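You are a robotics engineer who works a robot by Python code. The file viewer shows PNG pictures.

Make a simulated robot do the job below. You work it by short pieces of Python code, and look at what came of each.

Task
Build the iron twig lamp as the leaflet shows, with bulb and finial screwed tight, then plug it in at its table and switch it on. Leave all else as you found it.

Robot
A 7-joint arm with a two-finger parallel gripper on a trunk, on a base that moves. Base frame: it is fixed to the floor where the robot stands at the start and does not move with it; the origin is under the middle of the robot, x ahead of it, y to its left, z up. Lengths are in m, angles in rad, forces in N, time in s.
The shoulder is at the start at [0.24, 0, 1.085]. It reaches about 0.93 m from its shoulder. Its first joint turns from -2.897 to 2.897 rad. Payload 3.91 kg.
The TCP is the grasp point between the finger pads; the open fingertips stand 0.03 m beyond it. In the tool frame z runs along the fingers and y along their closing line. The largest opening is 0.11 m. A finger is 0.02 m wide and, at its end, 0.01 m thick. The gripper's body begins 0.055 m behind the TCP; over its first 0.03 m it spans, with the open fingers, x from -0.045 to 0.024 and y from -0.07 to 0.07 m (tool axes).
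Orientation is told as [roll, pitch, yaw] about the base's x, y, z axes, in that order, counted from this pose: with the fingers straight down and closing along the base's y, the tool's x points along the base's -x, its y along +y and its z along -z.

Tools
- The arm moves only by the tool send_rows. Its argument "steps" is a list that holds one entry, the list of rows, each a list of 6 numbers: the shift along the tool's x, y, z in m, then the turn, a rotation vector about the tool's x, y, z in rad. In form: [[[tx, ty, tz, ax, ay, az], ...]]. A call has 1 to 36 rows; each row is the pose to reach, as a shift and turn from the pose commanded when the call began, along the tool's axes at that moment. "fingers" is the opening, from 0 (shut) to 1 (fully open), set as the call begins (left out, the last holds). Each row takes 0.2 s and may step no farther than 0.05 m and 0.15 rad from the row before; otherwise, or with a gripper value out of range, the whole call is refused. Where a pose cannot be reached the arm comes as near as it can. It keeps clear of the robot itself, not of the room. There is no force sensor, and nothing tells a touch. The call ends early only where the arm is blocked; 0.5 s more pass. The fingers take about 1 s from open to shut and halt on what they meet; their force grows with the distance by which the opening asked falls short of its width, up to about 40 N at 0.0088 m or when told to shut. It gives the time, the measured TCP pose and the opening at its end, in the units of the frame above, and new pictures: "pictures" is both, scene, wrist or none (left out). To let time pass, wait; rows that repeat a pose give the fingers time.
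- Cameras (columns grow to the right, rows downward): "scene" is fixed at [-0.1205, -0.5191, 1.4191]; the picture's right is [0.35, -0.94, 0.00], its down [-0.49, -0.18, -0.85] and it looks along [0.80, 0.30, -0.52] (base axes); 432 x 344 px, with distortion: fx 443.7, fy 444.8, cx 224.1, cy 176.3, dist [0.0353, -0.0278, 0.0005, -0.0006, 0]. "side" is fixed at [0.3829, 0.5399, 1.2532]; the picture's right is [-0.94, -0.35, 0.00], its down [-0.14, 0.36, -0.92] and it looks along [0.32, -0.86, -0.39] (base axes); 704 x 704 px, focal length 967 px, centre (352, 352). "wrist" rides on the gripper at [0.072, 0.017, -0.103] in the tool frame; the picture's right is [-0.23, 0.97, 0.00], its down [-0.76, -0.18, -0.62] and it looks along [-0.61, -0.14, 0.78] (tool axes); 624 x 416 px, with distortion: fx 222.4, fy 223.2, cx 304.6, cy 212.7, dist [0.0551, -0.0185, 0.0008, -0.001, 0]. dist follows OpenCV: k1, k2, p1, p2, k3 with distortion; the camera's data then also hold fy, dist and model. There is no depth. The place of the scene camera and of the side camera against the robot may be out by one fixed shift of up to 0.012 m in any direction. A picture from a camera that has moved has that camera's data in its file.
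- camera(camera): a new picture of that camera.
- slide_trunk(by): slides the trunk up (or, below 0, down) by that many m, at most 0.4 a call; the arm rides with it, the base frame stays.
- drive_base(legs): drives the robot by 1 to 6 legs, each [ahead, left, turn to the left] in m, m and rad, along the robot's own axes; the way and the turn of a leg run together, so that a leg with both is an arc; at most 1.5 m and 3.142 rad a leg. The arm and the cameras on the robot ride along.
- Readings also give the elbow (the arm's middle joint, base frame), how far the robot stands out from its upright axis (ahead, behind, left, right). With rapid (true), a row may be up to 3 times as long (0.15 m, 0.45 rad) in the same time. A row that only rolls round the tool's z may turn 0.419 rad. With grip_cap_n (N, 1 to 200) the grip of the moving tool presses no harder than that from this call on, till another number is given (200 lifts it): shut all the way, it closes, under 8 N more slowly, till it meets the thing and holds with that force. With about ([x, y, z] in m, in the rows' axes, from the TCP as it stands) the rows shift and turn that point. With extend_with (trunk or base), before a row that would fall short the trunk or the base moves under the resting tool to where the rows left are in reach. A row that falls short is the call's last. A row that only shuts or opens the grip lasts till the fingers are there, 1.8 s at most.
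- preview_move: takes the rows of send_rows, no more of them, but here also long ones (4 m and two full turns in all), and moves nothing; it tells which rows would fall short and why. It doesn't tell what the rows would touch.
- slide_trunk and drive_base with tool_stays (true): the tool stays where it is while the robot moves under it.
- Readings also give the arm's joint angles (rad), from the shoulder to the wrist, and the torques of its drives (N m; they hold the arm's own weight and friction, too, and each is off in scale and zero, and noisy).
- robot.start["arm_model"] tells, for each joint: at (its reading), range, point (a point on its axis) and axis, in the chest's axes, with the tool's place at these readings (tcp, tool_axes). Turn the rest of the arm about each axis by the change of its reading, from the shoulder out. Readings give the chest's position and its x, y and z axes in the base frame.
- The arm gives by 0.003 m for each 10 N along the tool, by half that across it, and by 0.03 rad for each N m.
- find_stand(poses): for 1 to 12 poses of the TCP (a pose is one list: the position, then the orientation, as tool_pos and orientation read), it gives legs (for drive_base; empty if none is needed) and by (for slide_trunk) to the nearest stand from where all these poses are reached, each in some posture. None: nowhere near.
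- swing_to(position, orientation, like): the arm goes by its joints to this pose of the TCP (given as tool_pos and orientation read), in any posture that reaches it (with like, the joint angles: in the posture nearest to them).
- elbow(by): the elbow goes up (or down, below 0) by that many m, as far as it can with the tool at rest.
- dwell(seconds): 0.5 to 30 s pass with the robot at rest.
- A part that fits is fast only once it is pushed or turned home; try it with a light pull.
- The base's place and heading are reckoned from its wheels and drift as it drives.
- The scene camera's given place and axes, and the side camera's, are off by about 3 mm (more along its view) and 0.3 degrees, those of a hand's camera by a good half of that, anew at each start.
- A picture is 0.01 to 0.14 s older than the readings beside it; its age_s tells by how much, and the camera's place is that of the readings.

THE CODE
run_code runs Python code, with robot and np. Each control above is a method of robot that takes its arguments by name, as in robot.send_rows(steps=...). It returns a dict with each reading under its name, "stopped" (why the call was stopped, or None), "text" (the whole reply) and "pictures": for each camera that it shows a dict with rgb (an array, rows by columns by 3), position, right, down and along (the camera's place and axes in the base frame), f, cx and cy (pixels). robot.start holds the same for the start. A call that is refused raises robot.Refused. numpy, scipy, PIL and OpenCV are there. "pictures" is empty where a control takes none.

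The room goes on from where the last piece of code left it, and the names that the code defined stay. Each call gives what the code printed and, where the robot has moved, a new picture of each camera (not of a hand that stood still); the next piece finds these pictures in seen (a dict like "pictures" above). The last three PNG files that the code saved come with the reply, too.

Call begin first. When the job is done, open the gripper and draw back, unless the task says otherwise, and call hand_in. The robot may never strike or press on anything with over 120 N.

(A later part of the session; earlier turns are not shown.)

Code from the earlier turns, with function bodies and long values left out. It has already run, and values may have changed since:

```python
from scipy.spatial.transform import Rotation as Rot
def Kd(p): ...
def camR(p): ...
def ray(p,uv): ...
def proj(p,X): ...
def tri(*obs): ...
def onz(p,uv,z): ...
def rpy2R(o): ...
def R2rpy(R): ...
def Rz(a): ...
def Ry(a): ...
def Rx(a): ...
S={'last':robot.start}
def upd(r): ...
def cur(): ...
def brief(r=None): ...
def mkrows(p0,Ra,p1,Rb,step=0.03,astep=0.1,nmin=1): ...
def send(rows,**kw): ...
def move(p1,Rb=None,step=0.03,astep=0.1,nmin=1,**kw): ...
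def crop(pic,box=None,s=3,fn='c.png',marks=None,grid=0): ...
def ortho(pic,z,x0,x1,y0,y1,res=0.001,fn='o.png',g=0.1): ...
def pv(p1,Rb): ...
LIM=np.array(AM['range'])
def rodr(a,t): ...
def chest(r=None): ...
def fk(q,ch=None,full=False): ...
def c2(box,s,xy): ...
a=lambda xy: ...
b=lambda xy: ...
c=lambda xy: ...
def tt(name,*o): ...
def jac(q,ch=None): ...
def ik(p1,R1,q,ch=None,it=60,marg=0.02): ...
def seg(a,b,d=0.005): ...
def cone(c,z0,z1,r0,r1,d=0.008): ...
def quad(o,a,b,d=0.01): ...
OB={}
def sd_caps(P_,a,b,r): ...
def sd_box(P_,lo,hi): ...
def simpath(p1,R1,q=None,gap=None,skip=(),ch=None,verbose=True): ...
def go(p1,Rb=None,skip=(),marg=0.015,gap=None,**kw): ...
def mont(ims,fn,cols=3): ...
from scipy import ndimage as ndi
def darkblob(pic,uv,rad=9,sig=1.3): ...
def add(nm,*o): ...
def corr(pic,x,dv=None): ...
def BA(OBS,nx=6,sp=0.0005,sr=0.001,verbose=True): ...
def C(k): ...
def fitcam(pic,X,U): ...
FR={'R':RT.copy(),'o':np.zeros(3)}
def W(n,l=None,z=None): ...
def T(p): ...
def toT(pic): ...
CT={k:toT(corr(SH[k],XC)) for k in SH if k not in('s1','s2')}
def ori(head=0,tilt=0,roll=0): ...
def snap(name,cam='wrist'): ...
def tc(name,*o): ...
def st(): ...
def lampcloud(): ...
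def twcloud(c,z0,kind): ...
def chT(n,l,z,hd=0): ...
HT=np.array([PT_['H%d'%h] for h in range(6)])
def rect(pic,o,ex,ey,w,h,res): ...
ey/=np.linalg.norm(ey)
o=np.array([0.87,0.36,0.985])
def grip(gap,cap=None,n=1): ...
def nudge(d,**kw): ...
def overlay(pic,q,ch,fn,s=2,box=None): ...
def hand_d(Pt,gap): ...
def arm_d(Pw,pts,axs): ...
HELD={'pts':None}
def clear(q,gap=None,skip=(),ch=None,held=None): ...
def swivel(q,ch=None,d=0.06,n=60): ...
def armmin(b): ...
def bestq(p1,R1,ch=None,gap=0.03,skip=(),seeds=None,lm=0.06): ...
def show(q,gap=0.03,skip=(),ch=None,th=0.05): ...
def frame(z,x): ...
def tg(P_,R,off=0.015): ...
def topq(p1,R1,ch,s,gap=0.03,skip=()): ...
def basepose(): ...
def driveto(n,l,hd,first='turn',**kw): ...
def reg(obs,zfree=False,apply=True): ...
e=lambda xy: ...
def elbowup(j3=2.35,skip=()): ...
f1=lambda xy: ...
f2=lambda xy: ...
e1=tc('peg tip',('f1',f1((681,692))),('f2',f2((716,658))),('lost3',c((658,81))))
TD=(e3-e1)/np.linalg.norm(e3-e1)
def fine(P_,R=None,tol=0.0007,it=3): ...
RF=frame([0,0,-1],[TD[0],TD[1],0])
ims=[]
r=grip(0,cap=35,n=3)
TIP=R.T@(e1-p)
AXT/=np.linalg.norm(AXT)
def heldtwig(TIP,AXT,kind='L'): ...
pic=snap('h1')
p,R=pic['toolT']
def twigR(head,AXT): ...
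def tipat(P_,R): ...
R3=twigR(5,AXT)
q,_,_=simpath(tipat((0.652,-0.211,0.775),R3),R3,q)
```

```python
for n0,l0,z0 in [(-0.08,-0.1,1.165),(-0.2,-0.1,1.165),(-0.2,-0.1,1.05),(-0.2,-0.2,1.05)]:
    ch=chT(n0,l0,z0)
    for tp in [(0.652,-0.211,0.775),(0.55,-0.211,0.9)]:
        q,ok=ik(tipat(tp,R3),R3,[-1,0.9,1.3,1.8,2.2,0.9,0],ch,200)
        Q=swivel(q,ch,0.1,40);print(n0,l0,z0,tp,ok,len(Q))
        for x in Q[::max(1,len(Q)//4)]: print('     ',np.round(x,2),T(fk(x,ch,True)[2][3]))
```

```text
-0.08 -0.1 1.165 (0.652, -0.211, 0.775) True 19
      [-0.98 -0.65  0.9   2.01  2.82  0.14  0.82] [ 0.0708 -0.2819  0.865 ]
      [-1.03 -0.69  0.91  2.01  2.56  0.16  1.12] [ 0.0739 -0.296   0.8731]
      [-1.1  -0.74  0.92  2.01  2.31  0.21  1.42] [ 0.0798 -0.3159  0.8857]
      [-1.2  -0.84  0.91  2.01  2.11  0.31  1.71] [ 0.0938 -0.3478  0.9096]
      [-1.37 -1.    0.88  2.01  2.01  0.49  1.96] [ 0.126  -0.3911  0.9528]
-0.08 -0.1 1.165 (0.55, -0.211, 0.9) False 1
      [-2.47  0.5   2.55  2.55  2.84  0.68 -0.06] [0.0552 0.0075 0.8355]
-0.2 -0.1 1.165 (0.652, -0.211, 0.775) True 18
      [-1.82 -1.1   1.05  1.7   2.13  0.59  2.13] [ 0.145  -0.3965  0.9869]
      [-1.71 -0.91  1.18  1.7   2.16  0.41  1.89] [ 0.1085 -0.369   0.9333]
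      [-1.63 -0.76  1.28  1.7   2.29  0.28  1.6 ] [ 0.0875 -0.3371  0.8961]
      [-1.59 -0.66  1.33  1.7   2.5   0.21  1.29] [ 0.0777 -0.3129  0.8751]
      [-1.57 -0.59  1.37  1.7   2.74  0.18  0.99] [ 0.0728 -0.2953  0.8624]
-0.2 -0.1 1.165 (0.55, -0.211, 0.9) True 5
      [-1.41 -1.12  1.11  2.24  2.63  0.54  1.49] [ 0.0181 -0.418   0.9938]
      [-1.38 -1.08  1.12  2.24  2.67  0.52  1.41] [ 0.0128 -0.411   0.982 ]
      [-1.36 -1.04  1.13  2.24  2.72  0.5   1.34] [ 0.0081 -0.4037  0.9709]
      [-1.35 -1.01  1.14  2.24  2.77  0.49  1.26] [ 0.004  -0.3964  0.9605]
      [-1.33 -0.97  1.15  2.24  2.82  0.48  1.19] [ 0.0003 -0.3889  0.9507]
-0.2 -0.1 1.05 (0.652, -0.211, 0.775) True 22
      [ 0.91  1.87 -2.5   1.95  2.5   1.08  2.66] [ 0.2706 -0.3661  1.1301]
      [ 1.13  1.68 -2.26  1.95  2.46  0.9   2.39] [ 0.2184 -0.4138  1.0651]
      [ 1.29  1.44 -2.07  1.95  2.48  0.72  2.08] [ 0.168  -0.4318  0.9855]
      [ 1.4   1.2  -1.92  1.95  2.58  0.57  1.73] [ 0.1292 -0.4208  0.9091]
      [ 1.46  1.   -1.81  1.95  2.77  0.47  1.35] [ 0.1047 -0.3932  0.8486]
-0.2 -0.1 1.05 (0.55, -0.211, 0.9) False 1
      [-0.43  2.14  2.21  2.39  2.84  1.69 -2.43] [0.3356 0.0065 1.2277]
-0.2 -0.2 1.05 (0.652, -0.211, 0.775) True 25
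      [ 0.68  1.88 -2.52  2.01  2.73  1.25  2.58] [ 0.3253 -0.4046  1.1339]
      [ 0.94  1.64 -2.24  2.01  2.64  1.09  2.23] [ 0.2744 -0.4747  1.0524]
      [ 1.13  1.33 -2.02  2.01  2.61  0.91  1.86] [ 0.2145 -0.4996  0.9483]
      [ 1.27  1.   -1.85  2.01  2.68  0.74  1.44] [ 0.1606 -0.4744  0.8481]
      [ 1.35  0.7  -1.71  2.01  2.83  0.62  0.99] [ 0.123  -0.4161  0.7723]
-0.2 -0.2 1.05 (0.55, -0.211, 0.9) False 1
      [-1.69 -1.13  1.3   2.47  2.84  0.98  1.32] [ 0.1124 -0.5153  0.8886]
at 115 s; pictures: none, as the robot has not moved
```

```python
def allq(p1,R1,ch=None,n=40,seed=0):
    rng=np.random.default_rng(seed);fam=[]
    for i in range(n):
        s=LIM[:,0]+rng.random(7)*(LIM[:,1]-LIM[:,0]);s[0]*=0.5
        q,ok=ik(p1,R1,s,ch,80)
        if not ok or any(np.abs(np.array(F)-q).max(1).min()<0.2 for F in fam):continue
        fam.append(swivel(q,ch,0.1,60))
    return fam
for n0,l0,z0 in [(-0.08,-0.1,1.165),(-0.16,-0.1,1.165)]:
    ch=chT(n0,l0,z0)
    for tp in [(0.652,-0.211,0.775),(0.58,-0.211,0.88)]:
        print(n0,tp)
        for Q in allq(tipat(tp,R3),R3,ch):
            if max(x[1] for x in Q)<0: continue
            print('  family',len(Q))
            for x in Q[::max(1,len(Q)//5)]: print('     ',np.round(x,2),T(fk(x,ch,True)[2][3]))
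```

```text
-0.18 -1.89] [ 0.0761 -0.304   0.8779]
      [ 2.17  0.64 -2.24  2.01 -0.24 -0.14 -2.41] [ 0.0701 -0.2782  0.863 ]
      [ 2.25  0.59 -2.26  2.01  0.22 -0.14 -2.92] [ 0.0673 -0.2576  0.8526]
  family 15
      [ 2.75  0.36 -2.51  2.01 -2.07  0.36 -0.86] [ 0.0736 -0.1574  0.8182]
      [ 2.57  0.42 -2.39  2.01 -2.15  0.28 -0.71] [ 0.0685 -0.1872  0.8258]
      [ 2.44  0.48 -2.33  2.01 -2.29  0.21 -0.51] [ 0.0662 -0.2127  0.834 ]
      [ 2.35  0.52 -2.29  2.01 -2.47  0.17 -0.29] [ 0.0658 -0.2309  0.8409]
      [ 2.3   0.55 -2.27  2.01 -2.66  0.15 -0.07] [ 0.0662 -0.2441  0.8464]
  family 27
      [ 1.28  1.46 -2.52  2.01  2.12  1.08  2.39] [ 0.2816 -0.4332  1.0954]
      [ 1.53  1.25 -2.37  2.01  2.03  0.8   2.2 ] [ 0.1987 -0.4324  1.0279]
      [ 1.76  1.02 -2.27  2.01  2.01  0.51  1.97] [ 0.1301 -0.395   0.9576]
      [ 1.96  0.82 -2.23  2.01  2.13  0.29  1.66] [ 0.0907 -0.3417  0.9046]
      [ 2.07  0.72 -2.23  2.01  2.41  0.18  1.3 ] [ 0.0769 -0.3067  0.8797]
      [ 2.14  0.66 -2.23  2.01  2.73  0.15  0.93] [ 0.0717 -0.2863  0.8675]
-0.08 (0.58, -0.211, 0.88)
  family 21
      [-1.72  0.52  2.53  2.4  -2.17  1.16 -1.11] [0.1567 0.0543 0.8378]
      [-1.44  0.64  2.37  2.4  -2.21  1.32 -1.23] [0.2087 0.091  0.8618]
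      [-1.2   0.82  2.28  2.4  -2.28  1.5  -1.38] [0.2739 0.1199 0.9017]
      [-0.99  1.01  2.26  2.4  -2.38  1.69 -1.56] [0.3432 0.1306 0.9557]
      [-0.81  1.21  2.27  2.4  -2.52  1.85 -1.76] [0.4059 0.119  1.0168]
      [-0.64  1.39  2.33  2.4  -2.69  1.98 -1.98] [0.4555 0.088  1.0778]
  family 21
      [-0.64  1.39  2.32  2.4   0.45 -1.98  1.17] [0.4545 0.0889 1.0764]
      [-0.81  1.21  2.27  2.4   0.62 -1.85  1.39] [0.4046 0.1195 1.0154]
      [-0.99  1.01  2.26  2.4   0.76 -1.69  1.59] [0.3416 0.1305 0.9544]
      [-1.2   0.81  2.28  2.4   0.87 -1.5   1.77] [0.2724 0.1194 0.9007]
      [-1.45  0.64  2.38  2.4   0.93 -1.31  1.91] [0.2074 0.0902 0.8611]
      [-1.72  0.51  2.53  2.4   0.97 -1.15  2.03] [0.1557 0.0534 0.8374]
  family 34
      [ 1.43  1.73 -2.52  2.4  -0.97 -1.14 -0.81] [ 0.2294 -0.4537  1.1939]
      [ 1.73  1.48 -2.36  2.4  -0.98 -0.81 -1.08] [ 0.1271 -0.4555  1.1062]
      [ 1.97  1.22 -2.28  2.4  -0.84 -0.53 -1.43] [ 0.0541 -0.4139  1.0188]
      [ 2.15  1.03 -2.26  2.4  -0.55 -0.37 -1.85] [ 0.0203 -0.3646  0.961 ]
      [ 2.27  0.91 -2.26  2.4  -0.19 -0.31 -2.3 ] [ 0.0064 -0.3244  0.9258]
      [ 2.38  0.8  -2.29  2.4   0.18 -0.31 -2.74] [ 0.0004 -0.2864  0.8986]
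  family 11
      [ 2.84  0.54 -2.5   2.4  -2.32  0.52 -0.46] [ 0.013  -0.1673  0.8409]
      [ 2.73  0.58 -2.43  2.4  -2.39  0.46 -0.35] [ 0.0071 -0.1913  0.8496]
      [ 2.64  0.63 -2.38  2.4  -2.47  0.42 -0.22] [ 0.003  -0.2139  0.8591]
      [ 2.56  0.68 -2.35  2.4  -2.58  0.38 -0.08] [ 0.0006 -0.2342  0.8687]
      [ 2.5   0.72 -2.32  2.4  -2.69  0.35  0.06] [-0.0005 -0.252   0.8781]
      [ 2.44  0.76 -2.3   2.4  -2.8   0.33  0.21] [-0.0006 -0.2679  0.8871]
  family 5
      [ 2.83  0.54 -2.49  2.4   0.82 -0.51  2.69] [ 0.0125 -0.1694  0.8416]
      [ 2.77  0.56 -2.46  2.4   0.79 -0.49  2.75] [ 0.0094 -0.1815  0.8459]
      [ 2.72  0.59 -2.43  2.4   0.75 -0.46  2.81] [ 0.0067 -0.1934  0.8504]
      [ 2.67  0.61 -2.4   2.4   0.71 -0.43  2.87] [ 0.0045 -0.2049  0.8551]
      [ 2.63  0.63 -2.38  2.4   0.66 -0.41  2.94] [ 0.0028 -0.2158  0.86  ]
-0.16 (0.652, -0.211, 0.775)
  family 33
      [-2.12  0.08  2.52  1.82 -2.11  0.57 -1.06] [ 0.0961 -0.0886  0.8038]
      [-1.68  0.13  2.13  1.82 -2.11  0.63 -1.12] [ 0.1056 -0.0678  0.8057]
      [-1.26  0.34  1.9   1.82 -2.15  0.81 -1.3 ] [ 0.1435 -0.0068  0.8215]
      [-1.01  0.68  1.96  1.82 -2.28  1.1  -1.56] [0.2219 0.0641 0.876 ]
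      [-0.79  1.01  2.1   1.82 -2.47  1.36 -1.84] [0.3084 0.0877 0.9577]
      [-0.56  1.3   2.29  1.82 -2.72  1.55 -2.15] [0.3812 0.059  1.0455]
  family 38
      [-0.28  1.55  2.54  1.82  0.12 -1.65  0.63] [ 0.4298 -0.0198  1.1275]
      [-0.58  1.28  2.28  1.82  0.44 -1.54  1.01] [0.3776 0.0618 1.0405]
      [-0.84  0.94  2.06  1.82  0.72 -1.31  1.36] [0.2896 0.0871 0.938 ]
      [-1.09  0.54  1.92  1.82  0.92 -0.99  1.68] [0.1888 0.0407 0.8503]
      [-1.48  0.19  1.99  1.82  1.03 -0.68  1.96] [ 0.1162 -0.0482  0.8089]
      [-2.    0.09  2.41  1.82  1.04 -0.58  2.07] [ 0.0979 -0.0846  0.8041]
  family 37
      [ 1.01  1.54 -2.53  1.82 -0.86 -1.11 -0.58] [ 0.2874 -0.393   1.1249]
      [ 1.32  1.25 -2.25  1.82 -1.01 -0.77 -0.89] [ 0.189  -0.4176  1.0311]
      [ 1.57  0.92 -2.05  1.82 -1.   -0.42 -1.27] [ 0.1111 -0.3753  0.9325]
      [ 1.71  0.69 -1.96  1.82 -0.71 -0.23 -1.79] [ 0.08   -0.3206  0.8783]
      [ 1.79  0.58 -1.93  1.82 -0.28 -0.17 -2.32] [ 0.0712 -0.2889  0.8566]
      [ 1.85  0.49 -1.91  1.82  0.17 -0.17 -2.85] [ 0.0674 -0.2637  0.8426]
  family 22
      [ 2.81  0.08 -2.49  1.82 -2.12  0.48 -0.96] [ 0.0841 -0.1207  0.8039]
      [ 2.51  0.11 -2.23  1.82 -2.13  0.44 -0.91] [ 0.0802 -0.1335  0.8048]
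      [ 2.23  0.18 -2.01  1.82 -2.17  0.38 -0.8 ] [ 0.0738 -0.1592  0.8082]
      [ 2.02  0.3  -1.91  1.82 -2.3   0.28 -0.55] [ 0.0675 -0.1997  0.8174]
      [ 1.93  0.39 -1.9   1.82 -2.52  0.21 -0.25] [ 0.0658 -0.2302  0.8277]
      [ 1.88  0.45 -1.9   1.82 -2.76  0.18  0.05] [ 0.0663 -0.2505  0.8363]
  family 29
      [ 0.99  1.55 -2.55  1.82  2.29  1.12  2.57] [ 0.2916 -0.3904  1.1284]
      [ 1.22  1.36 -2.34  1.82  2.17  0.89  2.36] [ 0.2211 -0.4172  1.0648]
      [ 1.42  1.12 -2.17  1.82  2.11  0.63  2.12] [ 0.1545 -0.4081  0.9912]
      [ 1.59  0.88 -2.04  1.82  2.15  0.4   1.82] [ 0.1059 -0.369   0.9246]
      [ 1.7   0.72 -1.97  1.82  2.36  0.25  1.45] [ 0.083  -0.3286  0.8846]
      [ 1.76  0.62 -1.94  1.82  2.65  0.19  1.07] [ 0.0743 -0.3021  0.865 ]
-0.16 (0.58, -0.211, 0.88)
  family 28
      [-2.02  0.23  2.54  2.23 -2.31  0.87 -0.83] [ 0.0745 -0.0442  0.8076]
      [-1.65  0.32  2.25  2.23 -2.31  0.97 -0.95] [ 0.0991 -0.0067  0.816 ]
      [-1.32  0.52  2.07  2.23 -2.34  1.14 -1.13] [0.1488 0.0507 0.8436]
      [-1.09  0.8   2.03  2.23 -2.42  1.36 -1.37] [0.2216 0.1035 0.902 ]
      [-0.9   1.09  2.08  2.23 -2.55  1.56 -1.63] [0.2968 0.1237 0.9822]
      [-0.72  1.36  2.18  2.23 -2.73  1.72 -1.91] [0.36   0.1067 1.0693]
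  family 37
      [-0.27  1.83  2.52  2.23 -0.06 -1.84  0.58] [ 0.4275 -0.0263  1.2283]
      [-0.57  1.55  2.28  2.23  0.25 -1.8   1.  ] [0.3969 0.0701 1.1354]
      [-0.82  1.2   2.12  2.23  0.52 -1.63  1.4 ] [0.3245 0.121  1.0175]
      [-1.09  0.8   2.03  2.23  0.73 -1.36  1.77] [0.2221 0.1036 0.9024]
      [-1.44  0.42  2.12  2.23  0.82 -1.07  2.09] [0.1256 0.0263 0.8292]
      [-1.94  0.24  2.48  2.23  0.83 -0.89  2.29] [ 0.0784 -0.038   0.8086]
  family 35
      [ 1.16  1.82 -2.51  2.23 -0.8  -1.18 -0.65] [ 0.2395 -0.4186  1.225 ]
      [ 1.48  1.51 -2.26  2.23 -0.83 -0.86 -1.01] [ 0.1381 -0.4543  1.1217]
      [ 1.72  1.18 -2.11  2.23 -0.69 -0.58 -1.45] [ 0.0609 -0.4273  1.012 ]
      [ 1.88  0.93 -2.05  2.23 -0.37 -0.43 -1.97] [ 0.024  -0.3754  0.9369]
      [ 2.01  0.74 -2.03  2.23  0.01 -0.39 -2.5 ] [ 0.0093 -0.3227  0.8886]
  family 14
      [ 2.84  0.24 -2.49  2.23 -2.39  0.66 -0.53] [ 0.0312 -0.1372  0.8083]
      [ 2.7   0.27 -2.38  2.23 -2.41  0.62 -0.47] [ 0.0262 -0.1523  0.8109]
      [ 2.56  0.31 -2.27  2.23 -2.45  0.59 -0.39] [ 0.0209 -0.1706  0.815 ]
      [ 2.43  0.36 -2.19  2.23 -2.49  0.55 -0.3 ] [ 0.0156 -0.1922  0.821 ]
      [ 2.33  0.42 -2.12  2.23 -2.56  0.5  -0.18] [ 0.0111 -0.2155  0.829 ]
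      [ 2.24  0.49 -2.08  2.23 -2.65  0.47 -0.04] [ 0.008  -0.2386  0.8385]
      [ 2.18  0.55 -2.06  2.23 -2.74  0.44  0.1 ] [ 0.0063 -0.26    0.8488]
  family 23
      [ 1.14  1.83 -2.52  2.23  2.35  1.2   2.5 ] [ 0.2447 -0.4151  1.2294]
      [ 1.34  1.67 -2.37  2.23  2.31  1.02  2.31] [ 0.1861 -0.4454  1.1753]
      [ 1.51  1.48 -2.24  2.23  2.32  0.83  2.1 ] [ 0.1294 -0.4542  1.1112]
      [ 1.65  1.29 -2.15  2.23  2.38  0.66  1.85] [ 0.0822 -0.4417  1.0463]
      [ 1.76  1.12 -2.09  2.23  2.51  0.53  1.57] [ 0.0491 -0.4157  0.9908]
      [ 1.85  0.97 -2.06  2.23  2.7   0.45  1.28] [ 0.0288 -0.3856  0.9487]
at 115 s; pictures: none, as the robot has not moved
```

```python
def simjoint(q1,skip=(),q0=None,n=40,gap=None):
    q0=np.array(S['last']['joint angles'] if q0 is None else q0);best={};tr=[]
    for t in np.linspace(0,1,n):
        q=q0+(q1-q0)*t;tr.append(T(fk(q)[0]))
        for k,v in clear(q,gap,skip).items():
            if k not in best or v[0]<best[k][0]:best[k]=v
    tr=np.array(tr);print('joint path',np.round(q1,2),{k:v for k,v in best.items() if v[0]<0.1},'tcp range',tr.min(0),tr.max(0));return best
def swing(p1,R1,like,marg=0.04,skip=()):
    q1,ok=ik(p1,R1,like,None,200);assert ok
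    best=simjoint(q1,skip)
    if min([v[0] for v in best.values()]+[1])<marg: raise Exception('clearance')
    r=upd(robot.swing_to(position=list(map(float,p1)),orientation=list(map(float,R2rpy(R1))),like=list(map(float,q1))));print(r['stopped']);st();return r
driveto(-0.17,-0.10,0.0);st()
for tp in [(0.58,-0.25,1.1),(0.6,-0.21,1.0),(0.56,-0.21,0.95)]:
    q1,ok=ik(tipat(tp,R3),R3,[-0.8,1.3,2.0,2.2,0.5,-1.6,1.4],None,200);print(ok);simjoint(q1)
```

```text
drive stopped in leg 1: the robot was blocked (the scanner: something stands in the base's way); the commanded pose is now the measured one [-0.128 -0.096 -0.006]
T [ 0.5777 -0.1636  1.1601] z [ 0.0009  0.0004 -1.    ] x [ 0.3675 -0.93    0.    ] gap 0.0109 t 118.6
   q [-0.841, 1.974, 1.377, 1.782, 1.134, 1.662, 0.187] tq [0.17, 14.3, -8.57, -2.73, 0.0, -0.05, -0.01] elbT [0.3595 0.1208 1.3166] [-0.685, -0.002]
True
joint path [-0.64  1.37  1.54  2.49  0.07 -1.94  1.72] {} tcp range [ 0.5383 -0.4314  1.1389] [ 0.5929 -0.1641  1.2733]
True
joint path [-0.83  1.32  1.87  2.44  0.29 -1.74  1.55] {'finger': (0.053, 'lamp'), 'body': (0.076, 'lamp'), 'held': (0.054, 'lamp')} tcp range [ 0.5688 -0.3861  1.0389] [ 0.6195 -0.1641  1.1603]
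True
joint path [-0.84  1.26  2.07  2.47  0.47 -1.81  1.5 ] {'finger': (0.07, 'lamp'), 'body': (0.078, 'lamp'), 'held': (0.079, 'lamp')} tcp range [ 0.5388 -0.3811  0.9889] [ 0.5968 -0.1641  1.1603]
at 119 s; pictures: scene, wrist, side
```

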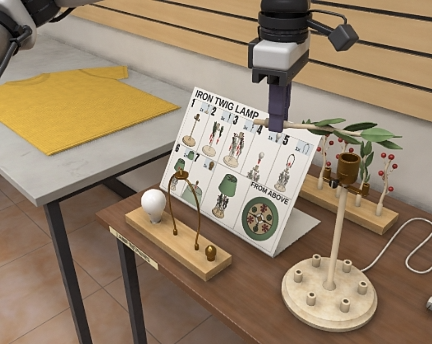

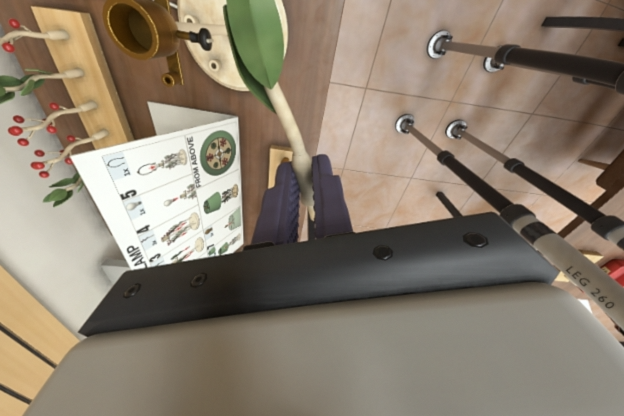

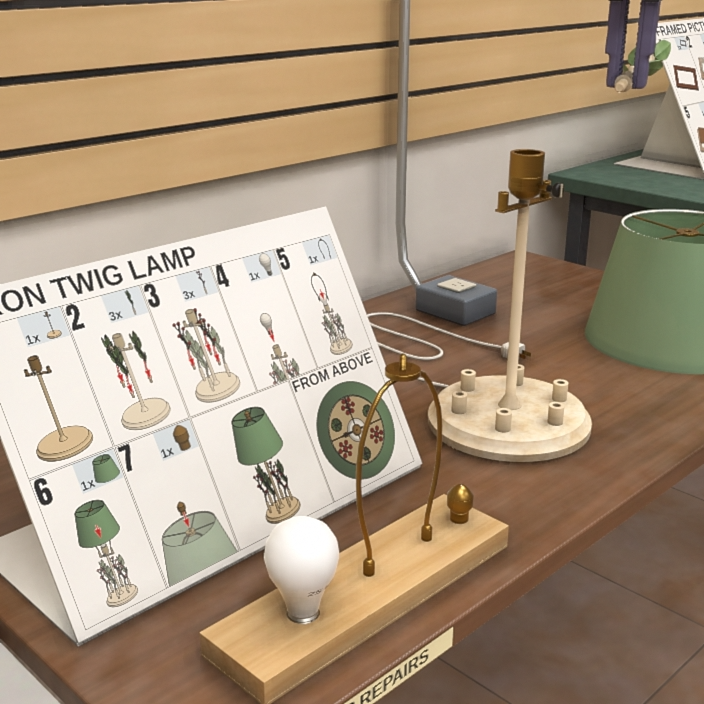

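```python
swing(tipat((0.62,-0.27,1.11),R3),R3,[-0.8,1.3,1.7,2.3,0.2,-1.7,1.6])
q,_,_=simpath(tipat((0.60,-0.25,1.05),R3),R3)
q,_,_=simpath(tipat((0.60,-0.215,0.80),R3),R3,q);print(T(fk(q,None,True)[2][3]))
q,_,_=simpath(tipat((0.652,-0.211,0.775),R3),R3,q);print(T(fk(q,None,True)[2][3]))
```

```text
joint path [-0.58  1.38  1.49  2.36  0.04 -1.86  1.74] {} tcp range [ 0.5516 -0.435   1.1467] [ 0.6257 -0.1641  1.288 ]
Traceback (most recent call last):
  File "code51", line 2, in <module>
    swing(tipat((0.62,-0.27,1.11),R3),R3,[-0.8,1.3,1.7,2.3,0.2,-1.7,1.6])
    ~~~~~^^^^^^^^^^^^^^^^^^^^^^^^^^^^^^^^^^^^^^^^^^^^^^^^^^^^^^^^^^^^^^^^
  File "code50", line 13, in swing
    r=upd(robot.swing_to(position=list(map(float,p1)),orientation=list(map(float,R2rpy(R1))),like=list(map(float,q1))));print(r['stopped']);st();return r
          ~~~~~~~~~~~~~~^^^^^^^^^^^^^^^^^^^^^^^^^^^^^^^^^^^^^^^^^^^^^^^^^^^^^^^^^^^^^^^^^^^^^^^^^^^^^^^^^^^^^^^^^^^^^^
Refused: it found no way there; nothing moved
at 119 s; pictures: scene, wrist, side
```

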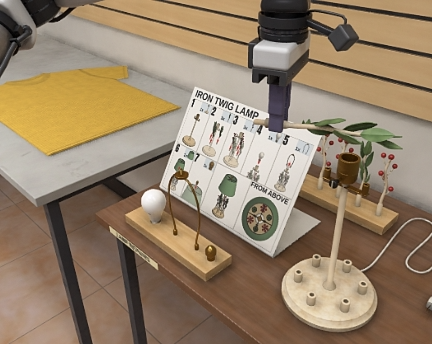

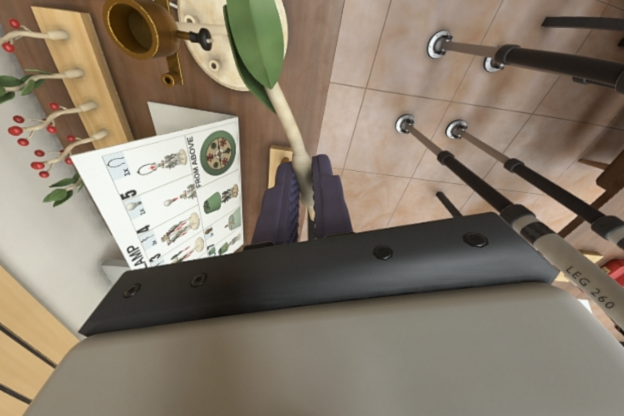

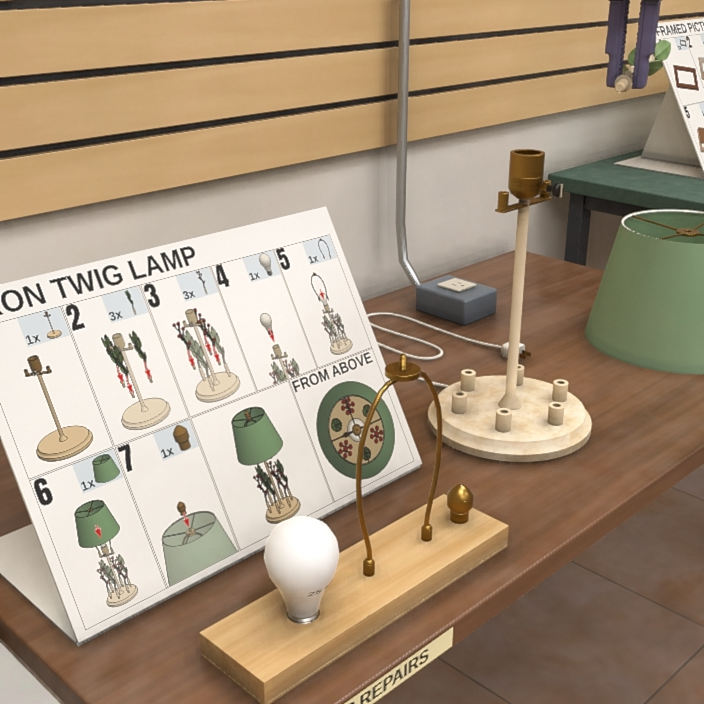

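```python
def swingq(q1,n=3,marg=0.04,skip=()):
    q0=np.array(S['last']['joint angles']);best=simjoint(q1,skip)
    if min([v[0] for v in best.values()]+[1])<marg: raise Exception('clearance')
    for t in (np.linspace(0,1,n+1)[1:] if np.isscalar(n) else n):
        q=q0+(q1-q0)*t;p,R=fk(q)
        r=upd(robot.swing_to(position=list(map(float,p)),orientation=list(map(float,R2rpy(R))),like=list(map(float,q))))
        print(r['stopped'],r['joint angles'],'err',np.round(np.abs(np.array(r['joint angles'])-q).max(),2))
        if r['stopped'] or np.abs(np.array(r['joint angles'])-q).max()>0.4: raise Exception('swing off')
q1,ok=ik(tipat((0.62,-0.27,1.11),R3),R3,[-0.8,1.3,1.7,2.3,0.2,-1.7,1.6],None,200)
swingq(q1,3);st()
q,_,_=simpath(tipat((0.60,-0.25,1.05),R3),R3)
q,_,_=simpath(tipat((0.60,-0.215,0.80),R3),R3,q);print(T(fk(q,None,True)[2][3]))
q,_,_=simpath(tipat((0.652,-0.211,0.775),R3),R3,q);print(T(fk(q,None,True)[2][3]))
```

```text
joint path [-0.58  1.38  1.49  2.36  0.04 -1.86  1.74] {} tcp range [ 0.5516 -0.435   1.1467] [ 0.6257 -0.1641  1.288 ]
None [-0.757, 1.775, 1.401, 1.97, 0.78, 0.501, 0.686] err 0.02
Traceback (most recent call last):
  File "code52", line 11, in <module>
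    swingq(q1,3);st()
    ~~~~~~^^^^^^
  File "code52", line 7, in swingq
    r=upd(robot.swing_to(position=list(map(float,p)),orientation=list(map(float,R2rpy(R))),like=list(map(float,q))))
          ~~~~~~~~~~~~~~^^^^^^^^^^^^^^^^^^^^^^^^^^^^^^^^^^^^^^^^^^^^^^^^^^^^^^^^^^^^^^^^^^^^^^^^^^^^^^^^^^^^^^^^^^^
Refused: it found no way there; nothing moved
at 121 s; pictures: scene, wrist, side
```

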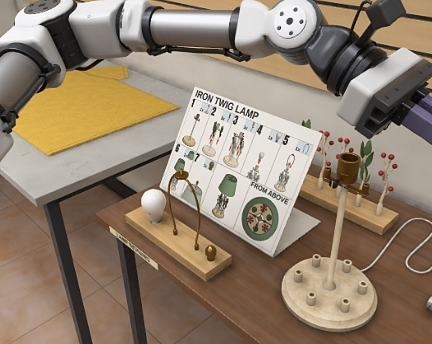

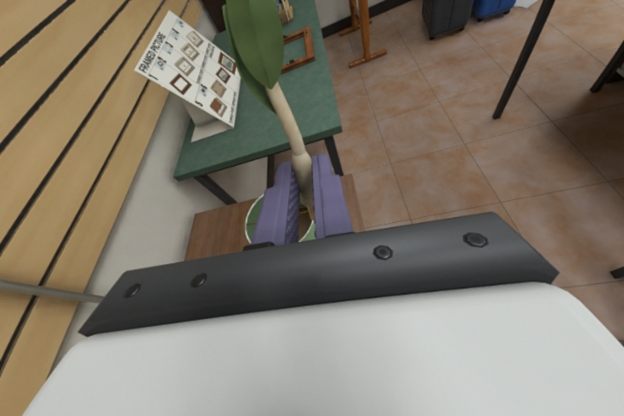

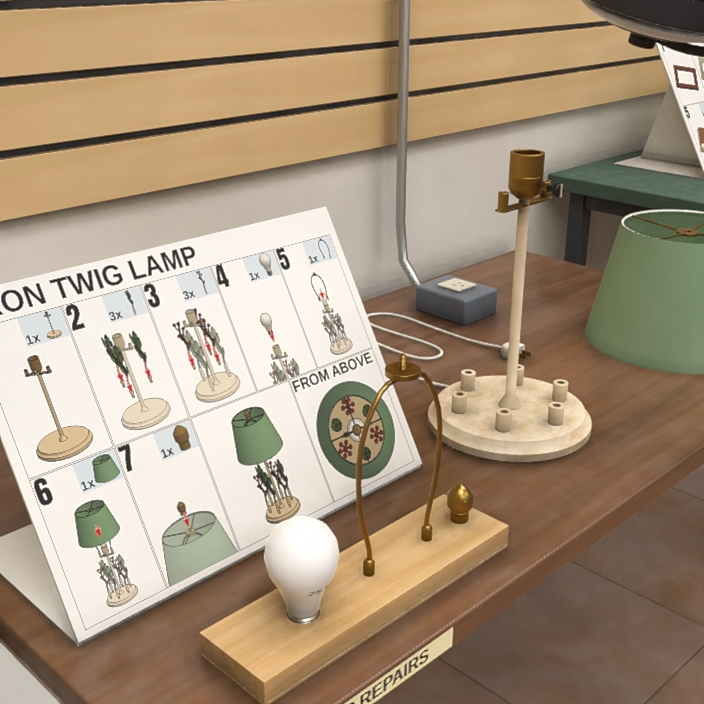

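```python
def jrows(qs):
    """rows (from the present pose) through the tool poses of the postures qs"""
    p,R=fk(S['last']['joint angles']);rows=[]
    for q in qs:
        p1,R1=fk(q);rows.append(list(map(float,np.r_[R.T@(p1-p),Rot.from_matrix(R.T@R1).as_rotvec()])))
    return rows
q0=np.array(S['last']['joint angles'])
for tmax in (0.25,0.5,1.0):
    qs=[q0+(q1-q0)*t for t in np.linspace(0,tmax,int(24*tmax)+1)[1:]]
    print(tmax,robot.preview_move(steps=[jrows(qs)])['text'])
st()
```

```text
0.25 every row is in reach
0.5 every row is in reach
1.0 every row is in reach
T [ 0.5518 -0.4068  1.212 ] z [ 0.0551 -0.9354 -0.3494] x [-0.0927 -0.3532  0.9309] gap 0.0109 t 121.3
   q [-0.757, 1.775, 1.401, 1.97, 0.78, 0.501, 0.686] tq [0.61, 13.51, -9.85, -2.07, -0.37, -1.02, -0.06] elbT [0.3929 0.1171 1.2505] [-0.685, -0.002]
at 121 s; pictures: scene, wrist, side
```

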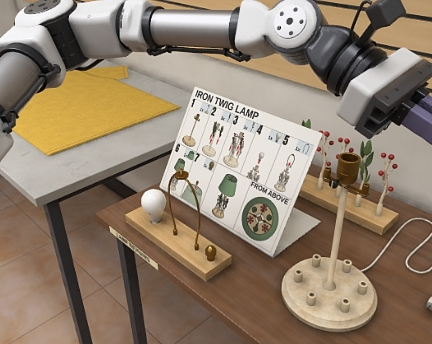

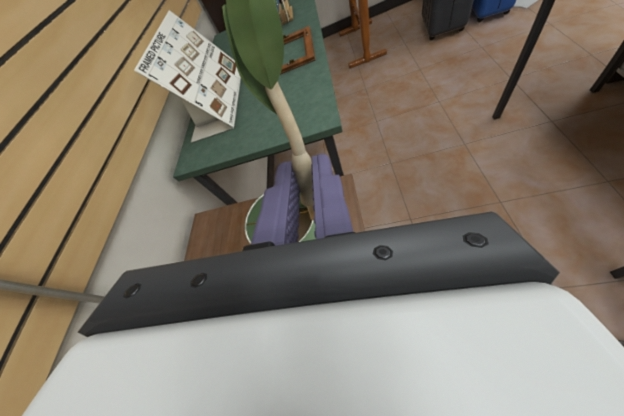

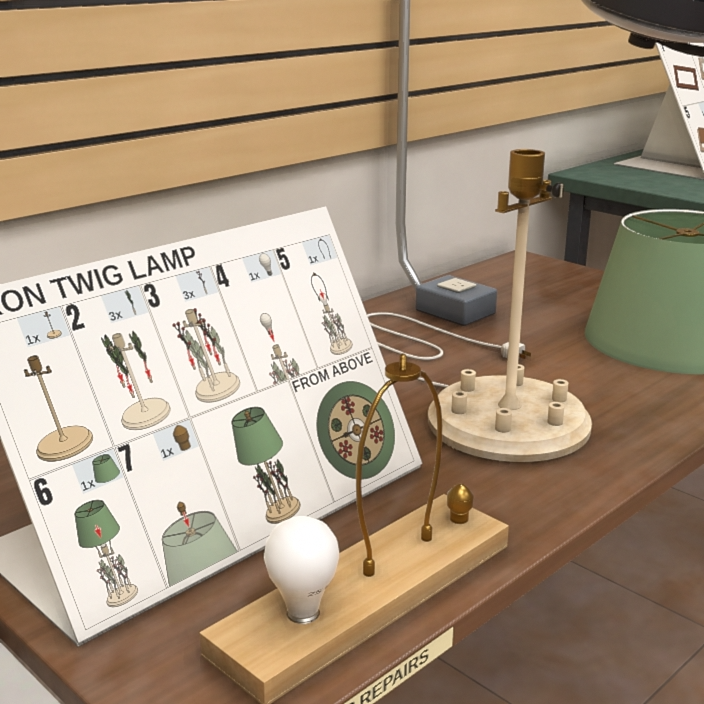

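```python
def jmove(q1,chunk=6,marg=0.03,skip=(),dq=0.11,verbose=True):
    p1,R1=fk(q1)
    for it in range(14):
        q0=np.array(S['last']['joint angles'])
        best={}
        n=int(np.ceil(np.abs(q1-q0).max()/dq))
        while True:
            qs=[q0+(q1-q0)*t for t in np.linspace(0,1,n+1)[1:]][:chunk]
            rows=np.array([[0]*6]+jrows(qs))
            if np.linalg.norm(np.diff(rows[:,:3],axis=0),axis=1).max()<0.04 and np.linalg.norm(np.diff(rows[:,3:],axis=0),axis=1).max()<0.135:break
            n+=1
        for q in qs:
            for k,v in clear(q,None,skip).items():
                if v[0]<marg: raise Exception('clearance %s %s'%(k,v))
        rows=rows[1:].tolist()
        t=robot.preview_move(steps=[rows])['text']
        if 'every row' not in t: print(t);raise Exception('reach')
        r=send(rows)
        if verbose:print(r['joint angles'],'off',np.round(np.abs(np.array(r['joint angles'])-qs[-1]).max(),2))
        if r['stopped']: raise Exception('stopped')
        if n<=chunk:break
jmove(q1);st()
q,_,_=simpath(tipat((0.60,-0.25,1.05),R3),R3)
q,_,_=simpath(tipat((0.60,-0.215,0.80),R3),R3,q);print(T(fk(q,None,True)[2][3]))
q,_,_=simpath(tipat((0.652,-0.211,0.775),R3),R3,q);print(T(fk(q,None,True)[2][3]))
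```

```text
[-0.716, 1.719, 1.461, 2.073, 0.838, -0.182, 0.679] off 0.29
[-0.674, 1.738, 1.55, 2.187, 0.564, -0.901, 0.922] off 0.16
[-0.618, 1.724, 1.602, 2.295, 0.112, -1.569, 1.251] off 0.23
[-0.592, 1.698, 1.641, 2.356, -0.182, -1.829, 1.403] off 0.34
T [ 0.6007 -0.272   1.1447] z [ 0.9919  0.0833 -0.0955] x [0.0956 0.0033 0.9954] gap 0.0109 t 128.5
   q [-0.592, 1.698, 1.641, 2.356, -0.182, -1.829, 1.403] tq [0.23, 13.67, -8.78, -0.61, 1.19, -0.22, -0.03] elbT [0.4298 0.0707 1.2111] [-0.685, -0.002]
ok [-0.62  1.65  1.81  2.42 -0.04 -1.87  1.32] {}
ok [-0.56  1.34  2.39  2.07  0.42 -1.8   0.98] {'finger': (0.06, 'lamp'), 'held': (0.044, 'lamp')}
[0.4194 0.0607 1.0628]
ok [-0.54  1.33  2.36  1.89  0.4  -1.65  0.94] {'finger': (0.047, 'lamp'), 'body': (0.057, 'table'), 'wrist': (0.073, 'table'), 'held': (0.021, 'lamp')}
[0.4219 0.0527 1.0584]
at 128 s; pictures: scene, wrist, side
```

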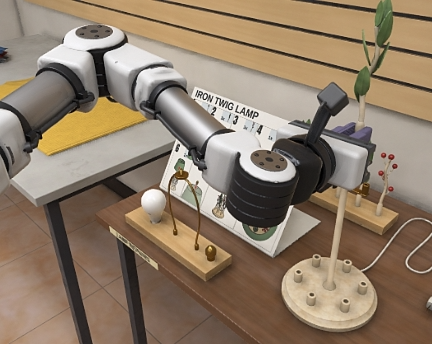

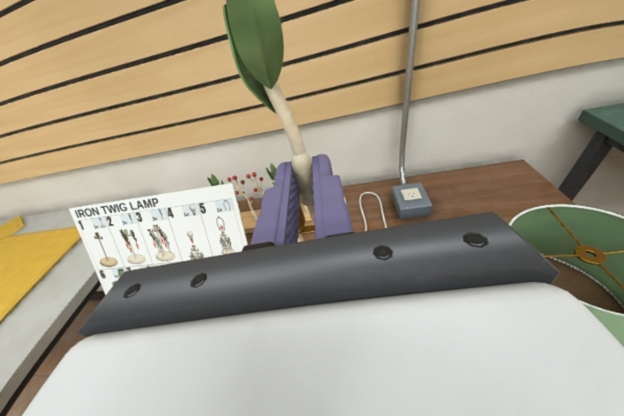

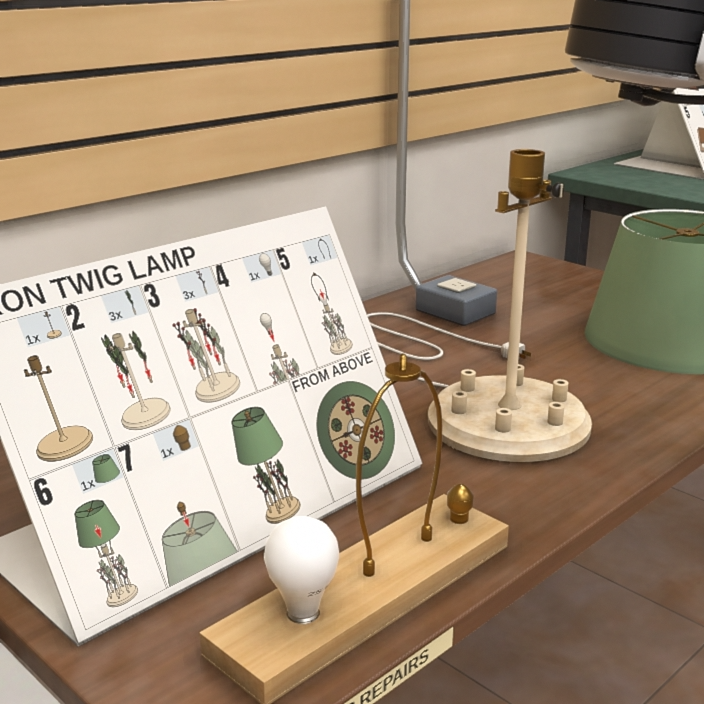

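```python
go(tipat((0.60,-0.25,1.05),R3),R3,step=0.025)
go(tipat((0.60,-0.23,0.92),R3),R3,step=0.025)
go(tipat((0.60,-0.215,0.80),R3),R3,step=0.025);robot.dwell(seconds=0.5);st()
def tipT(pic=None):
    p,R=(pic['toolT'] if pic is not None else (T(cur()[0]),FR['R'].T@cur()[1]));return p+R@TIP,R@AXT
def views(name,center,marks,wbox=(200,80,420,260),sw=45,cw=28,fn='m.png'):
    pw=snap(name);ps=snap(name+'s','side');pc=snap(name+'c','scene')
    ims=[crop(pw,wbox,660/(wbox[2]-wbox[0]),None,proj(pw,marks),20)]
    for p_,w_ in((ps,sw),(pc,cw)):
        u=np.round(proj(p_,center));box=(u[0]-w_,u[1]-w_,u[0]+w_,u[1]+w_);ims.append(crop(p_,box,630/(2*w_),None,proj(p_,marks),10));print(box,630/(2*w_))
    mont(ims,fn,3)
tp,ax=tipT()
views('i0',(tp+HT[3])/2,np.vstack([HT,tp,tp+ax*0.019,tp+ax*0.06]),sw=70,cw=45)
```

```text
T [ 0.5784 -0.2186  0.8407] z [ 0.992   0.0829 -0.0955] x [0.0948 0.0128 0.9954] gap 0.0109 t 132.8
   q [-0.723, 1.18, 2.299, 2.07, 0.592, -1.688, 1.183] tq [-0.04, 12.24, -6.96, 4.3, 1.1, -0.55, 0.04] elbT [0.3774 0.0901 1.0098] [-0.685, -0.002]
(np.float64(509.0), np.float64(327.0), np.float64(649.0), np.float64(467.0)) 4.5
(np.float64(260.0), np.float64(251.0), np.float64(350.0), np.float64(341.0)) 7.0
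at 133 s; pictures: scene, wrist, side, m.png
```

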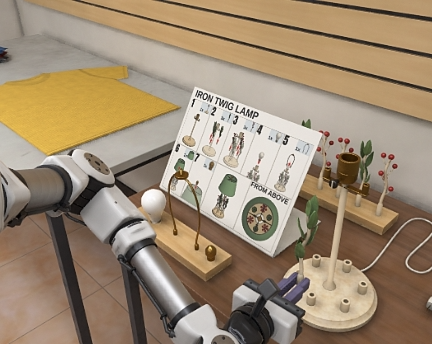

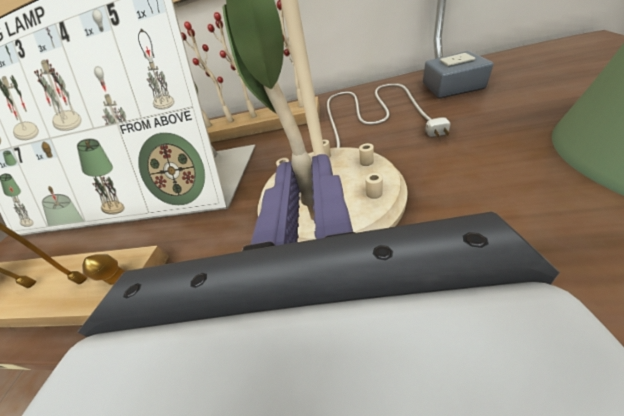

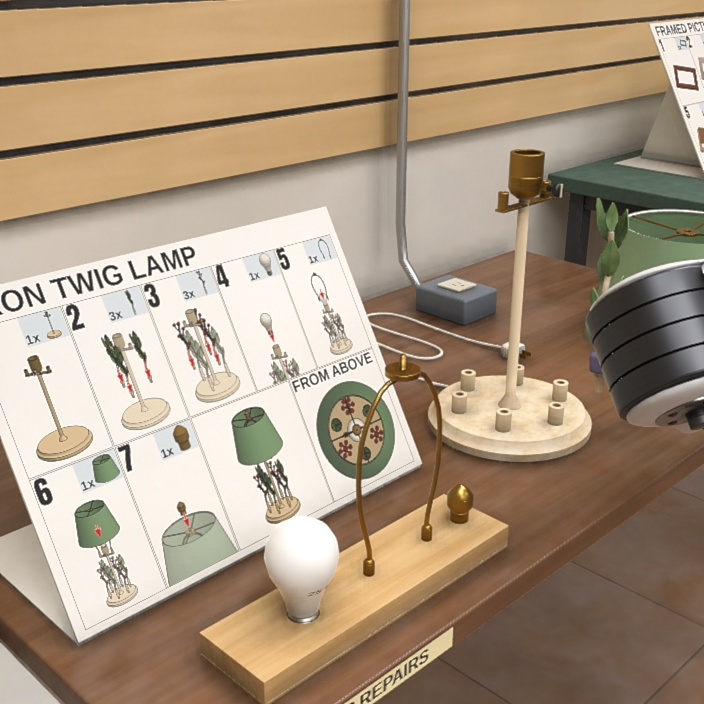

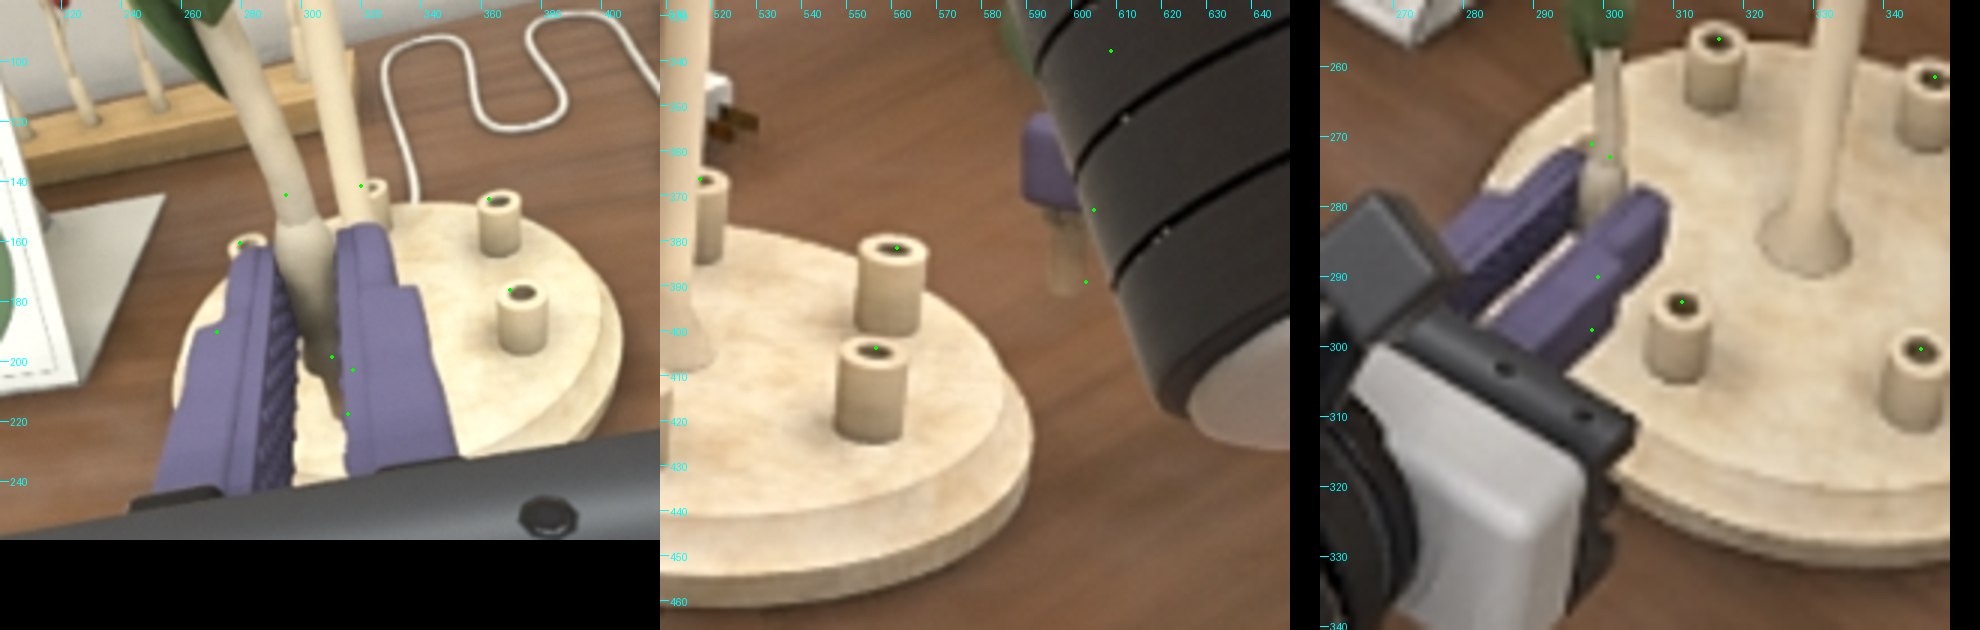

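```python
r=upd(robot.elbow(by=-0.1));st()
def holeobs(name,hs,rad=5):
    out=[]
    for h in hs:
        d=darkblob(CT[name],proj(CT[name],HT[h]),rad)
        if d is not None and d[1]>6: out.append((name,HT[h],d[0]))
    return out
go(tipat((0.605,-0.15,0.80),R3),R3,step=0.02);robot.dwell(seconds=0.5);snap('i1')
go(tipat((0.605,-0.275,0.80),R3),R3,step=0.02);robot.dwell(seconds=0.5);snap('i2')
mont([crop(CT[k],(150,100,480,260),3,None,proj(CT[k],HT),20) for k in('i1','i2')],'m.png',1)
```

```text
T [ 0.5791 -0.2193  0.8397] z [ 0.9917  0.0869 -0.0945] x [0.0938 0.0127 0.9955] gap 0.0109 t 134.5
   q [-1.058, 0.827, 2.21, 2.072, 0.85, -1.388, 1.522] tq [0.61, 7.74, -5.53, 6.24, 1.31, -0.02, -0.04] elbT [0.2632 0.1045 0.9089] [-0.685, -0.002]
at 138 s; pictures: scene, wrist, side, m.png
```

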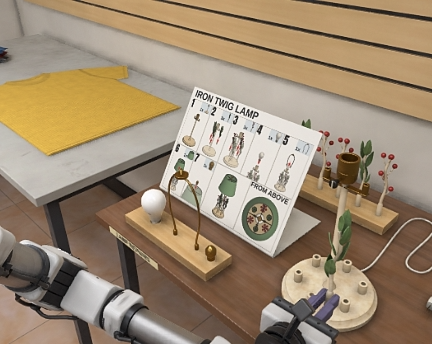

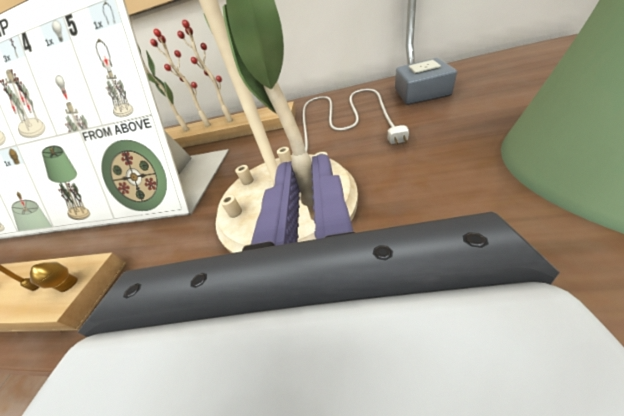

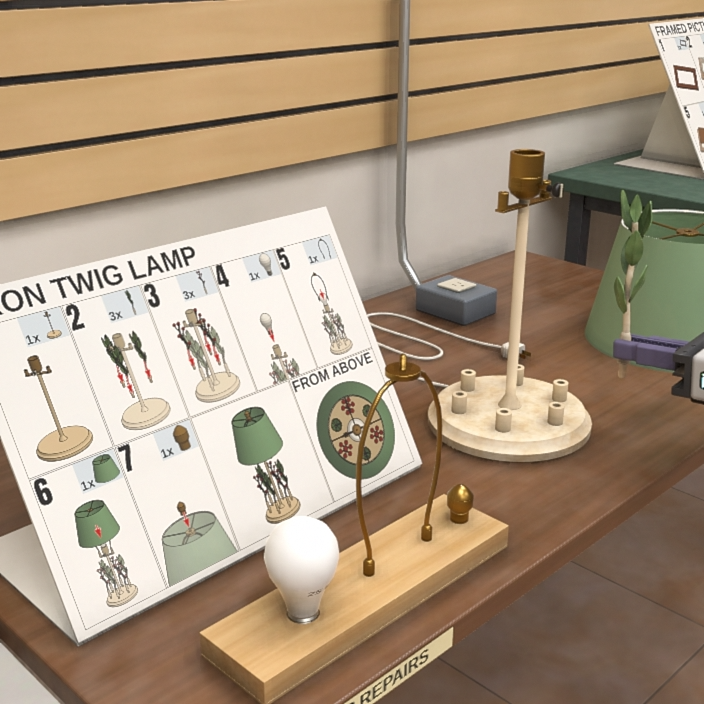

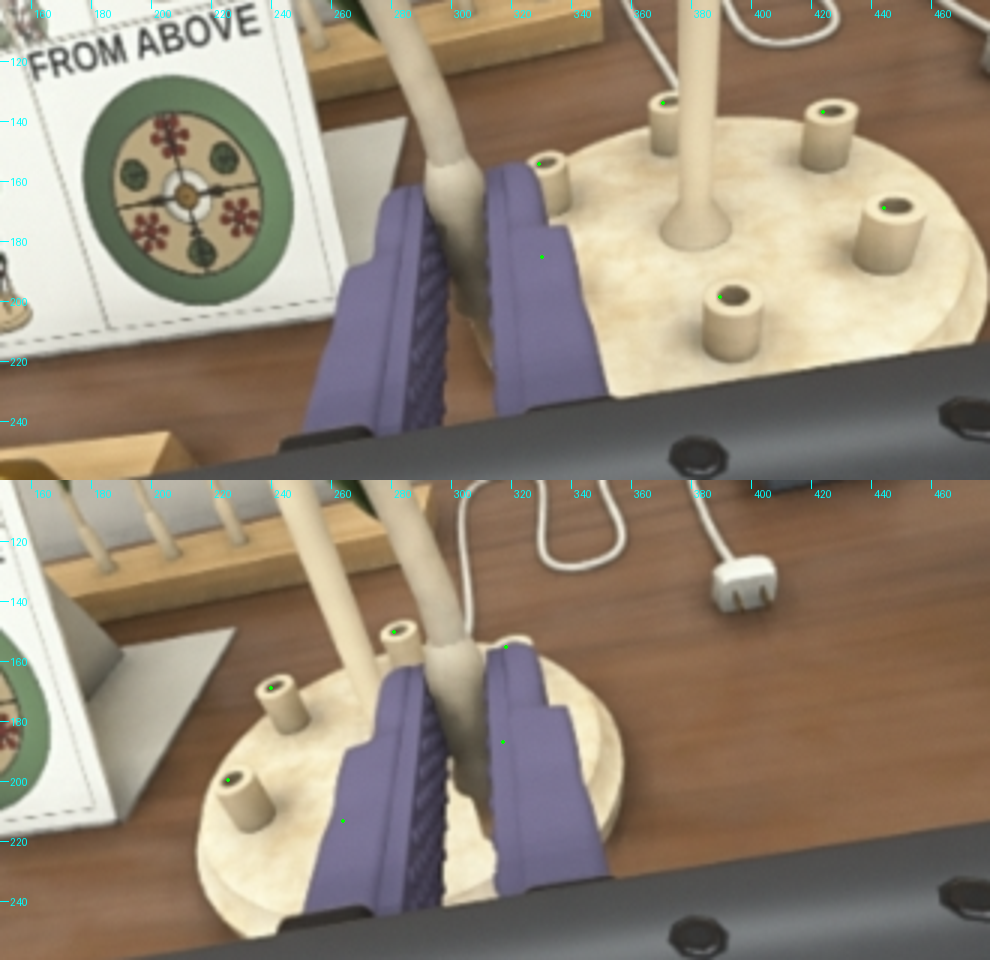

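```python
def holec(name,uv,rad=7):
    """centroid of the dark opening near uv"""
    d=darkblob(CT[name],uv,rad,1.8)[0];g=CT[name]['rgb'].astype(float).mean(2);x,y=int(round(d[0])),int(round(d[1]));w=9
    sub=ndi.zoom(g[y-w:y+w+1,x-w:x+w+1],(2*w*4+1)/(2*w+1),order=3);c0=w*4
    th=(sub[c0-2:c0+3,c0-2:c0+3].min()+np.percentile(sub[c0-24:c0+25,c0-24:c0+25],85))/2
    lab,_=ndi.label(sub<th);m=lab==lab[c0,c0];yy,xx=np.nonzero(m)
    if m[0].any() or m[-1].any() or m[:,0].any() or m[:,-1].any(): return d
    return np.array([x-w+xx.mean()/4,y-w+yy.mean()/4])
ob=[(k,HT[h],holec(k,proj(CT[k],HT[h])+[2,0],4)) for k,hs in [('i1',(3,4,5)),('i2',(0,1,2)),('i0',(4,5))] for h in hs]
print([np.round(o[2],1) for o in ob])
reg(ob,zfree=True)
rect(CT['i1'],o+ey*0.16+[0,-0.29,0],[0,-1,0],ey,0.13,0.14,0.00016).save('c1.png')
go(tipat((0.63,-0.211,0.785),R3),R3,step=0.02);robot.dwell(seconds=0.5);st()
tp,ax=tipT();print(tp,ax)
views('i3',(tp+HT[3])/2,np.vstack([HT,tp,tp+ax*0.019,tp+ax*0.06]))
ps=CT['i3s'];crop(ps,(520,200,660,420),5,'c2.png',proj(ps,tp+np.outer([0,0.019,0.06,0.1,0.15,0.2],ax)),20)
```

```text
[array([394.1, 198.2]), array([448.2, 168.2]), array([426.8, 136.6]), array([289.8, 144.8]), array([248.6, 174.2]), array([226.8, 199.3]), array([373.7, 177.3]), array([365.9, 146.8])]
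reg mm/mrad [-2.6  4.7  2.9  0.4] res [ 0.   0.  -0.2  0.7  0.5  0.5 -4.9  5.6 -4.5 -5.3  4.  -0.1 -0.1 -0.9  0.3 -0.7]
T [ 0.6068 -0.2126  0.822 ] z [ 0.9907  0.0926 -0.0995] x [0.0995 0.0051 0.995 ] gap 0.0109 t 139.7
   q [-1.018, 0.805, 2.149, 1.957, 0.843, -1.316, 1.492] tq [0.38, 9.15, -6.61, 5.71, 1.25, -0.13, -0.03] elbT [0.2646 0.098  0.9067] [-0.685, -0.002]
[ 0.6279 -0.2105  0.783 ] [ 0.0041 -0.0038  1.    ]
(np.float64(521.0), np.float64(356.0), np.float64(611.0), np.float64(446.0)) 7.0
(np.float64(280.0), np.float64(266.0), np.float64(336.0), np.float64(322.0)) 11.25
at 140 s; pictures: scene, wrist, side, c1.png, m.png, c2.png
```

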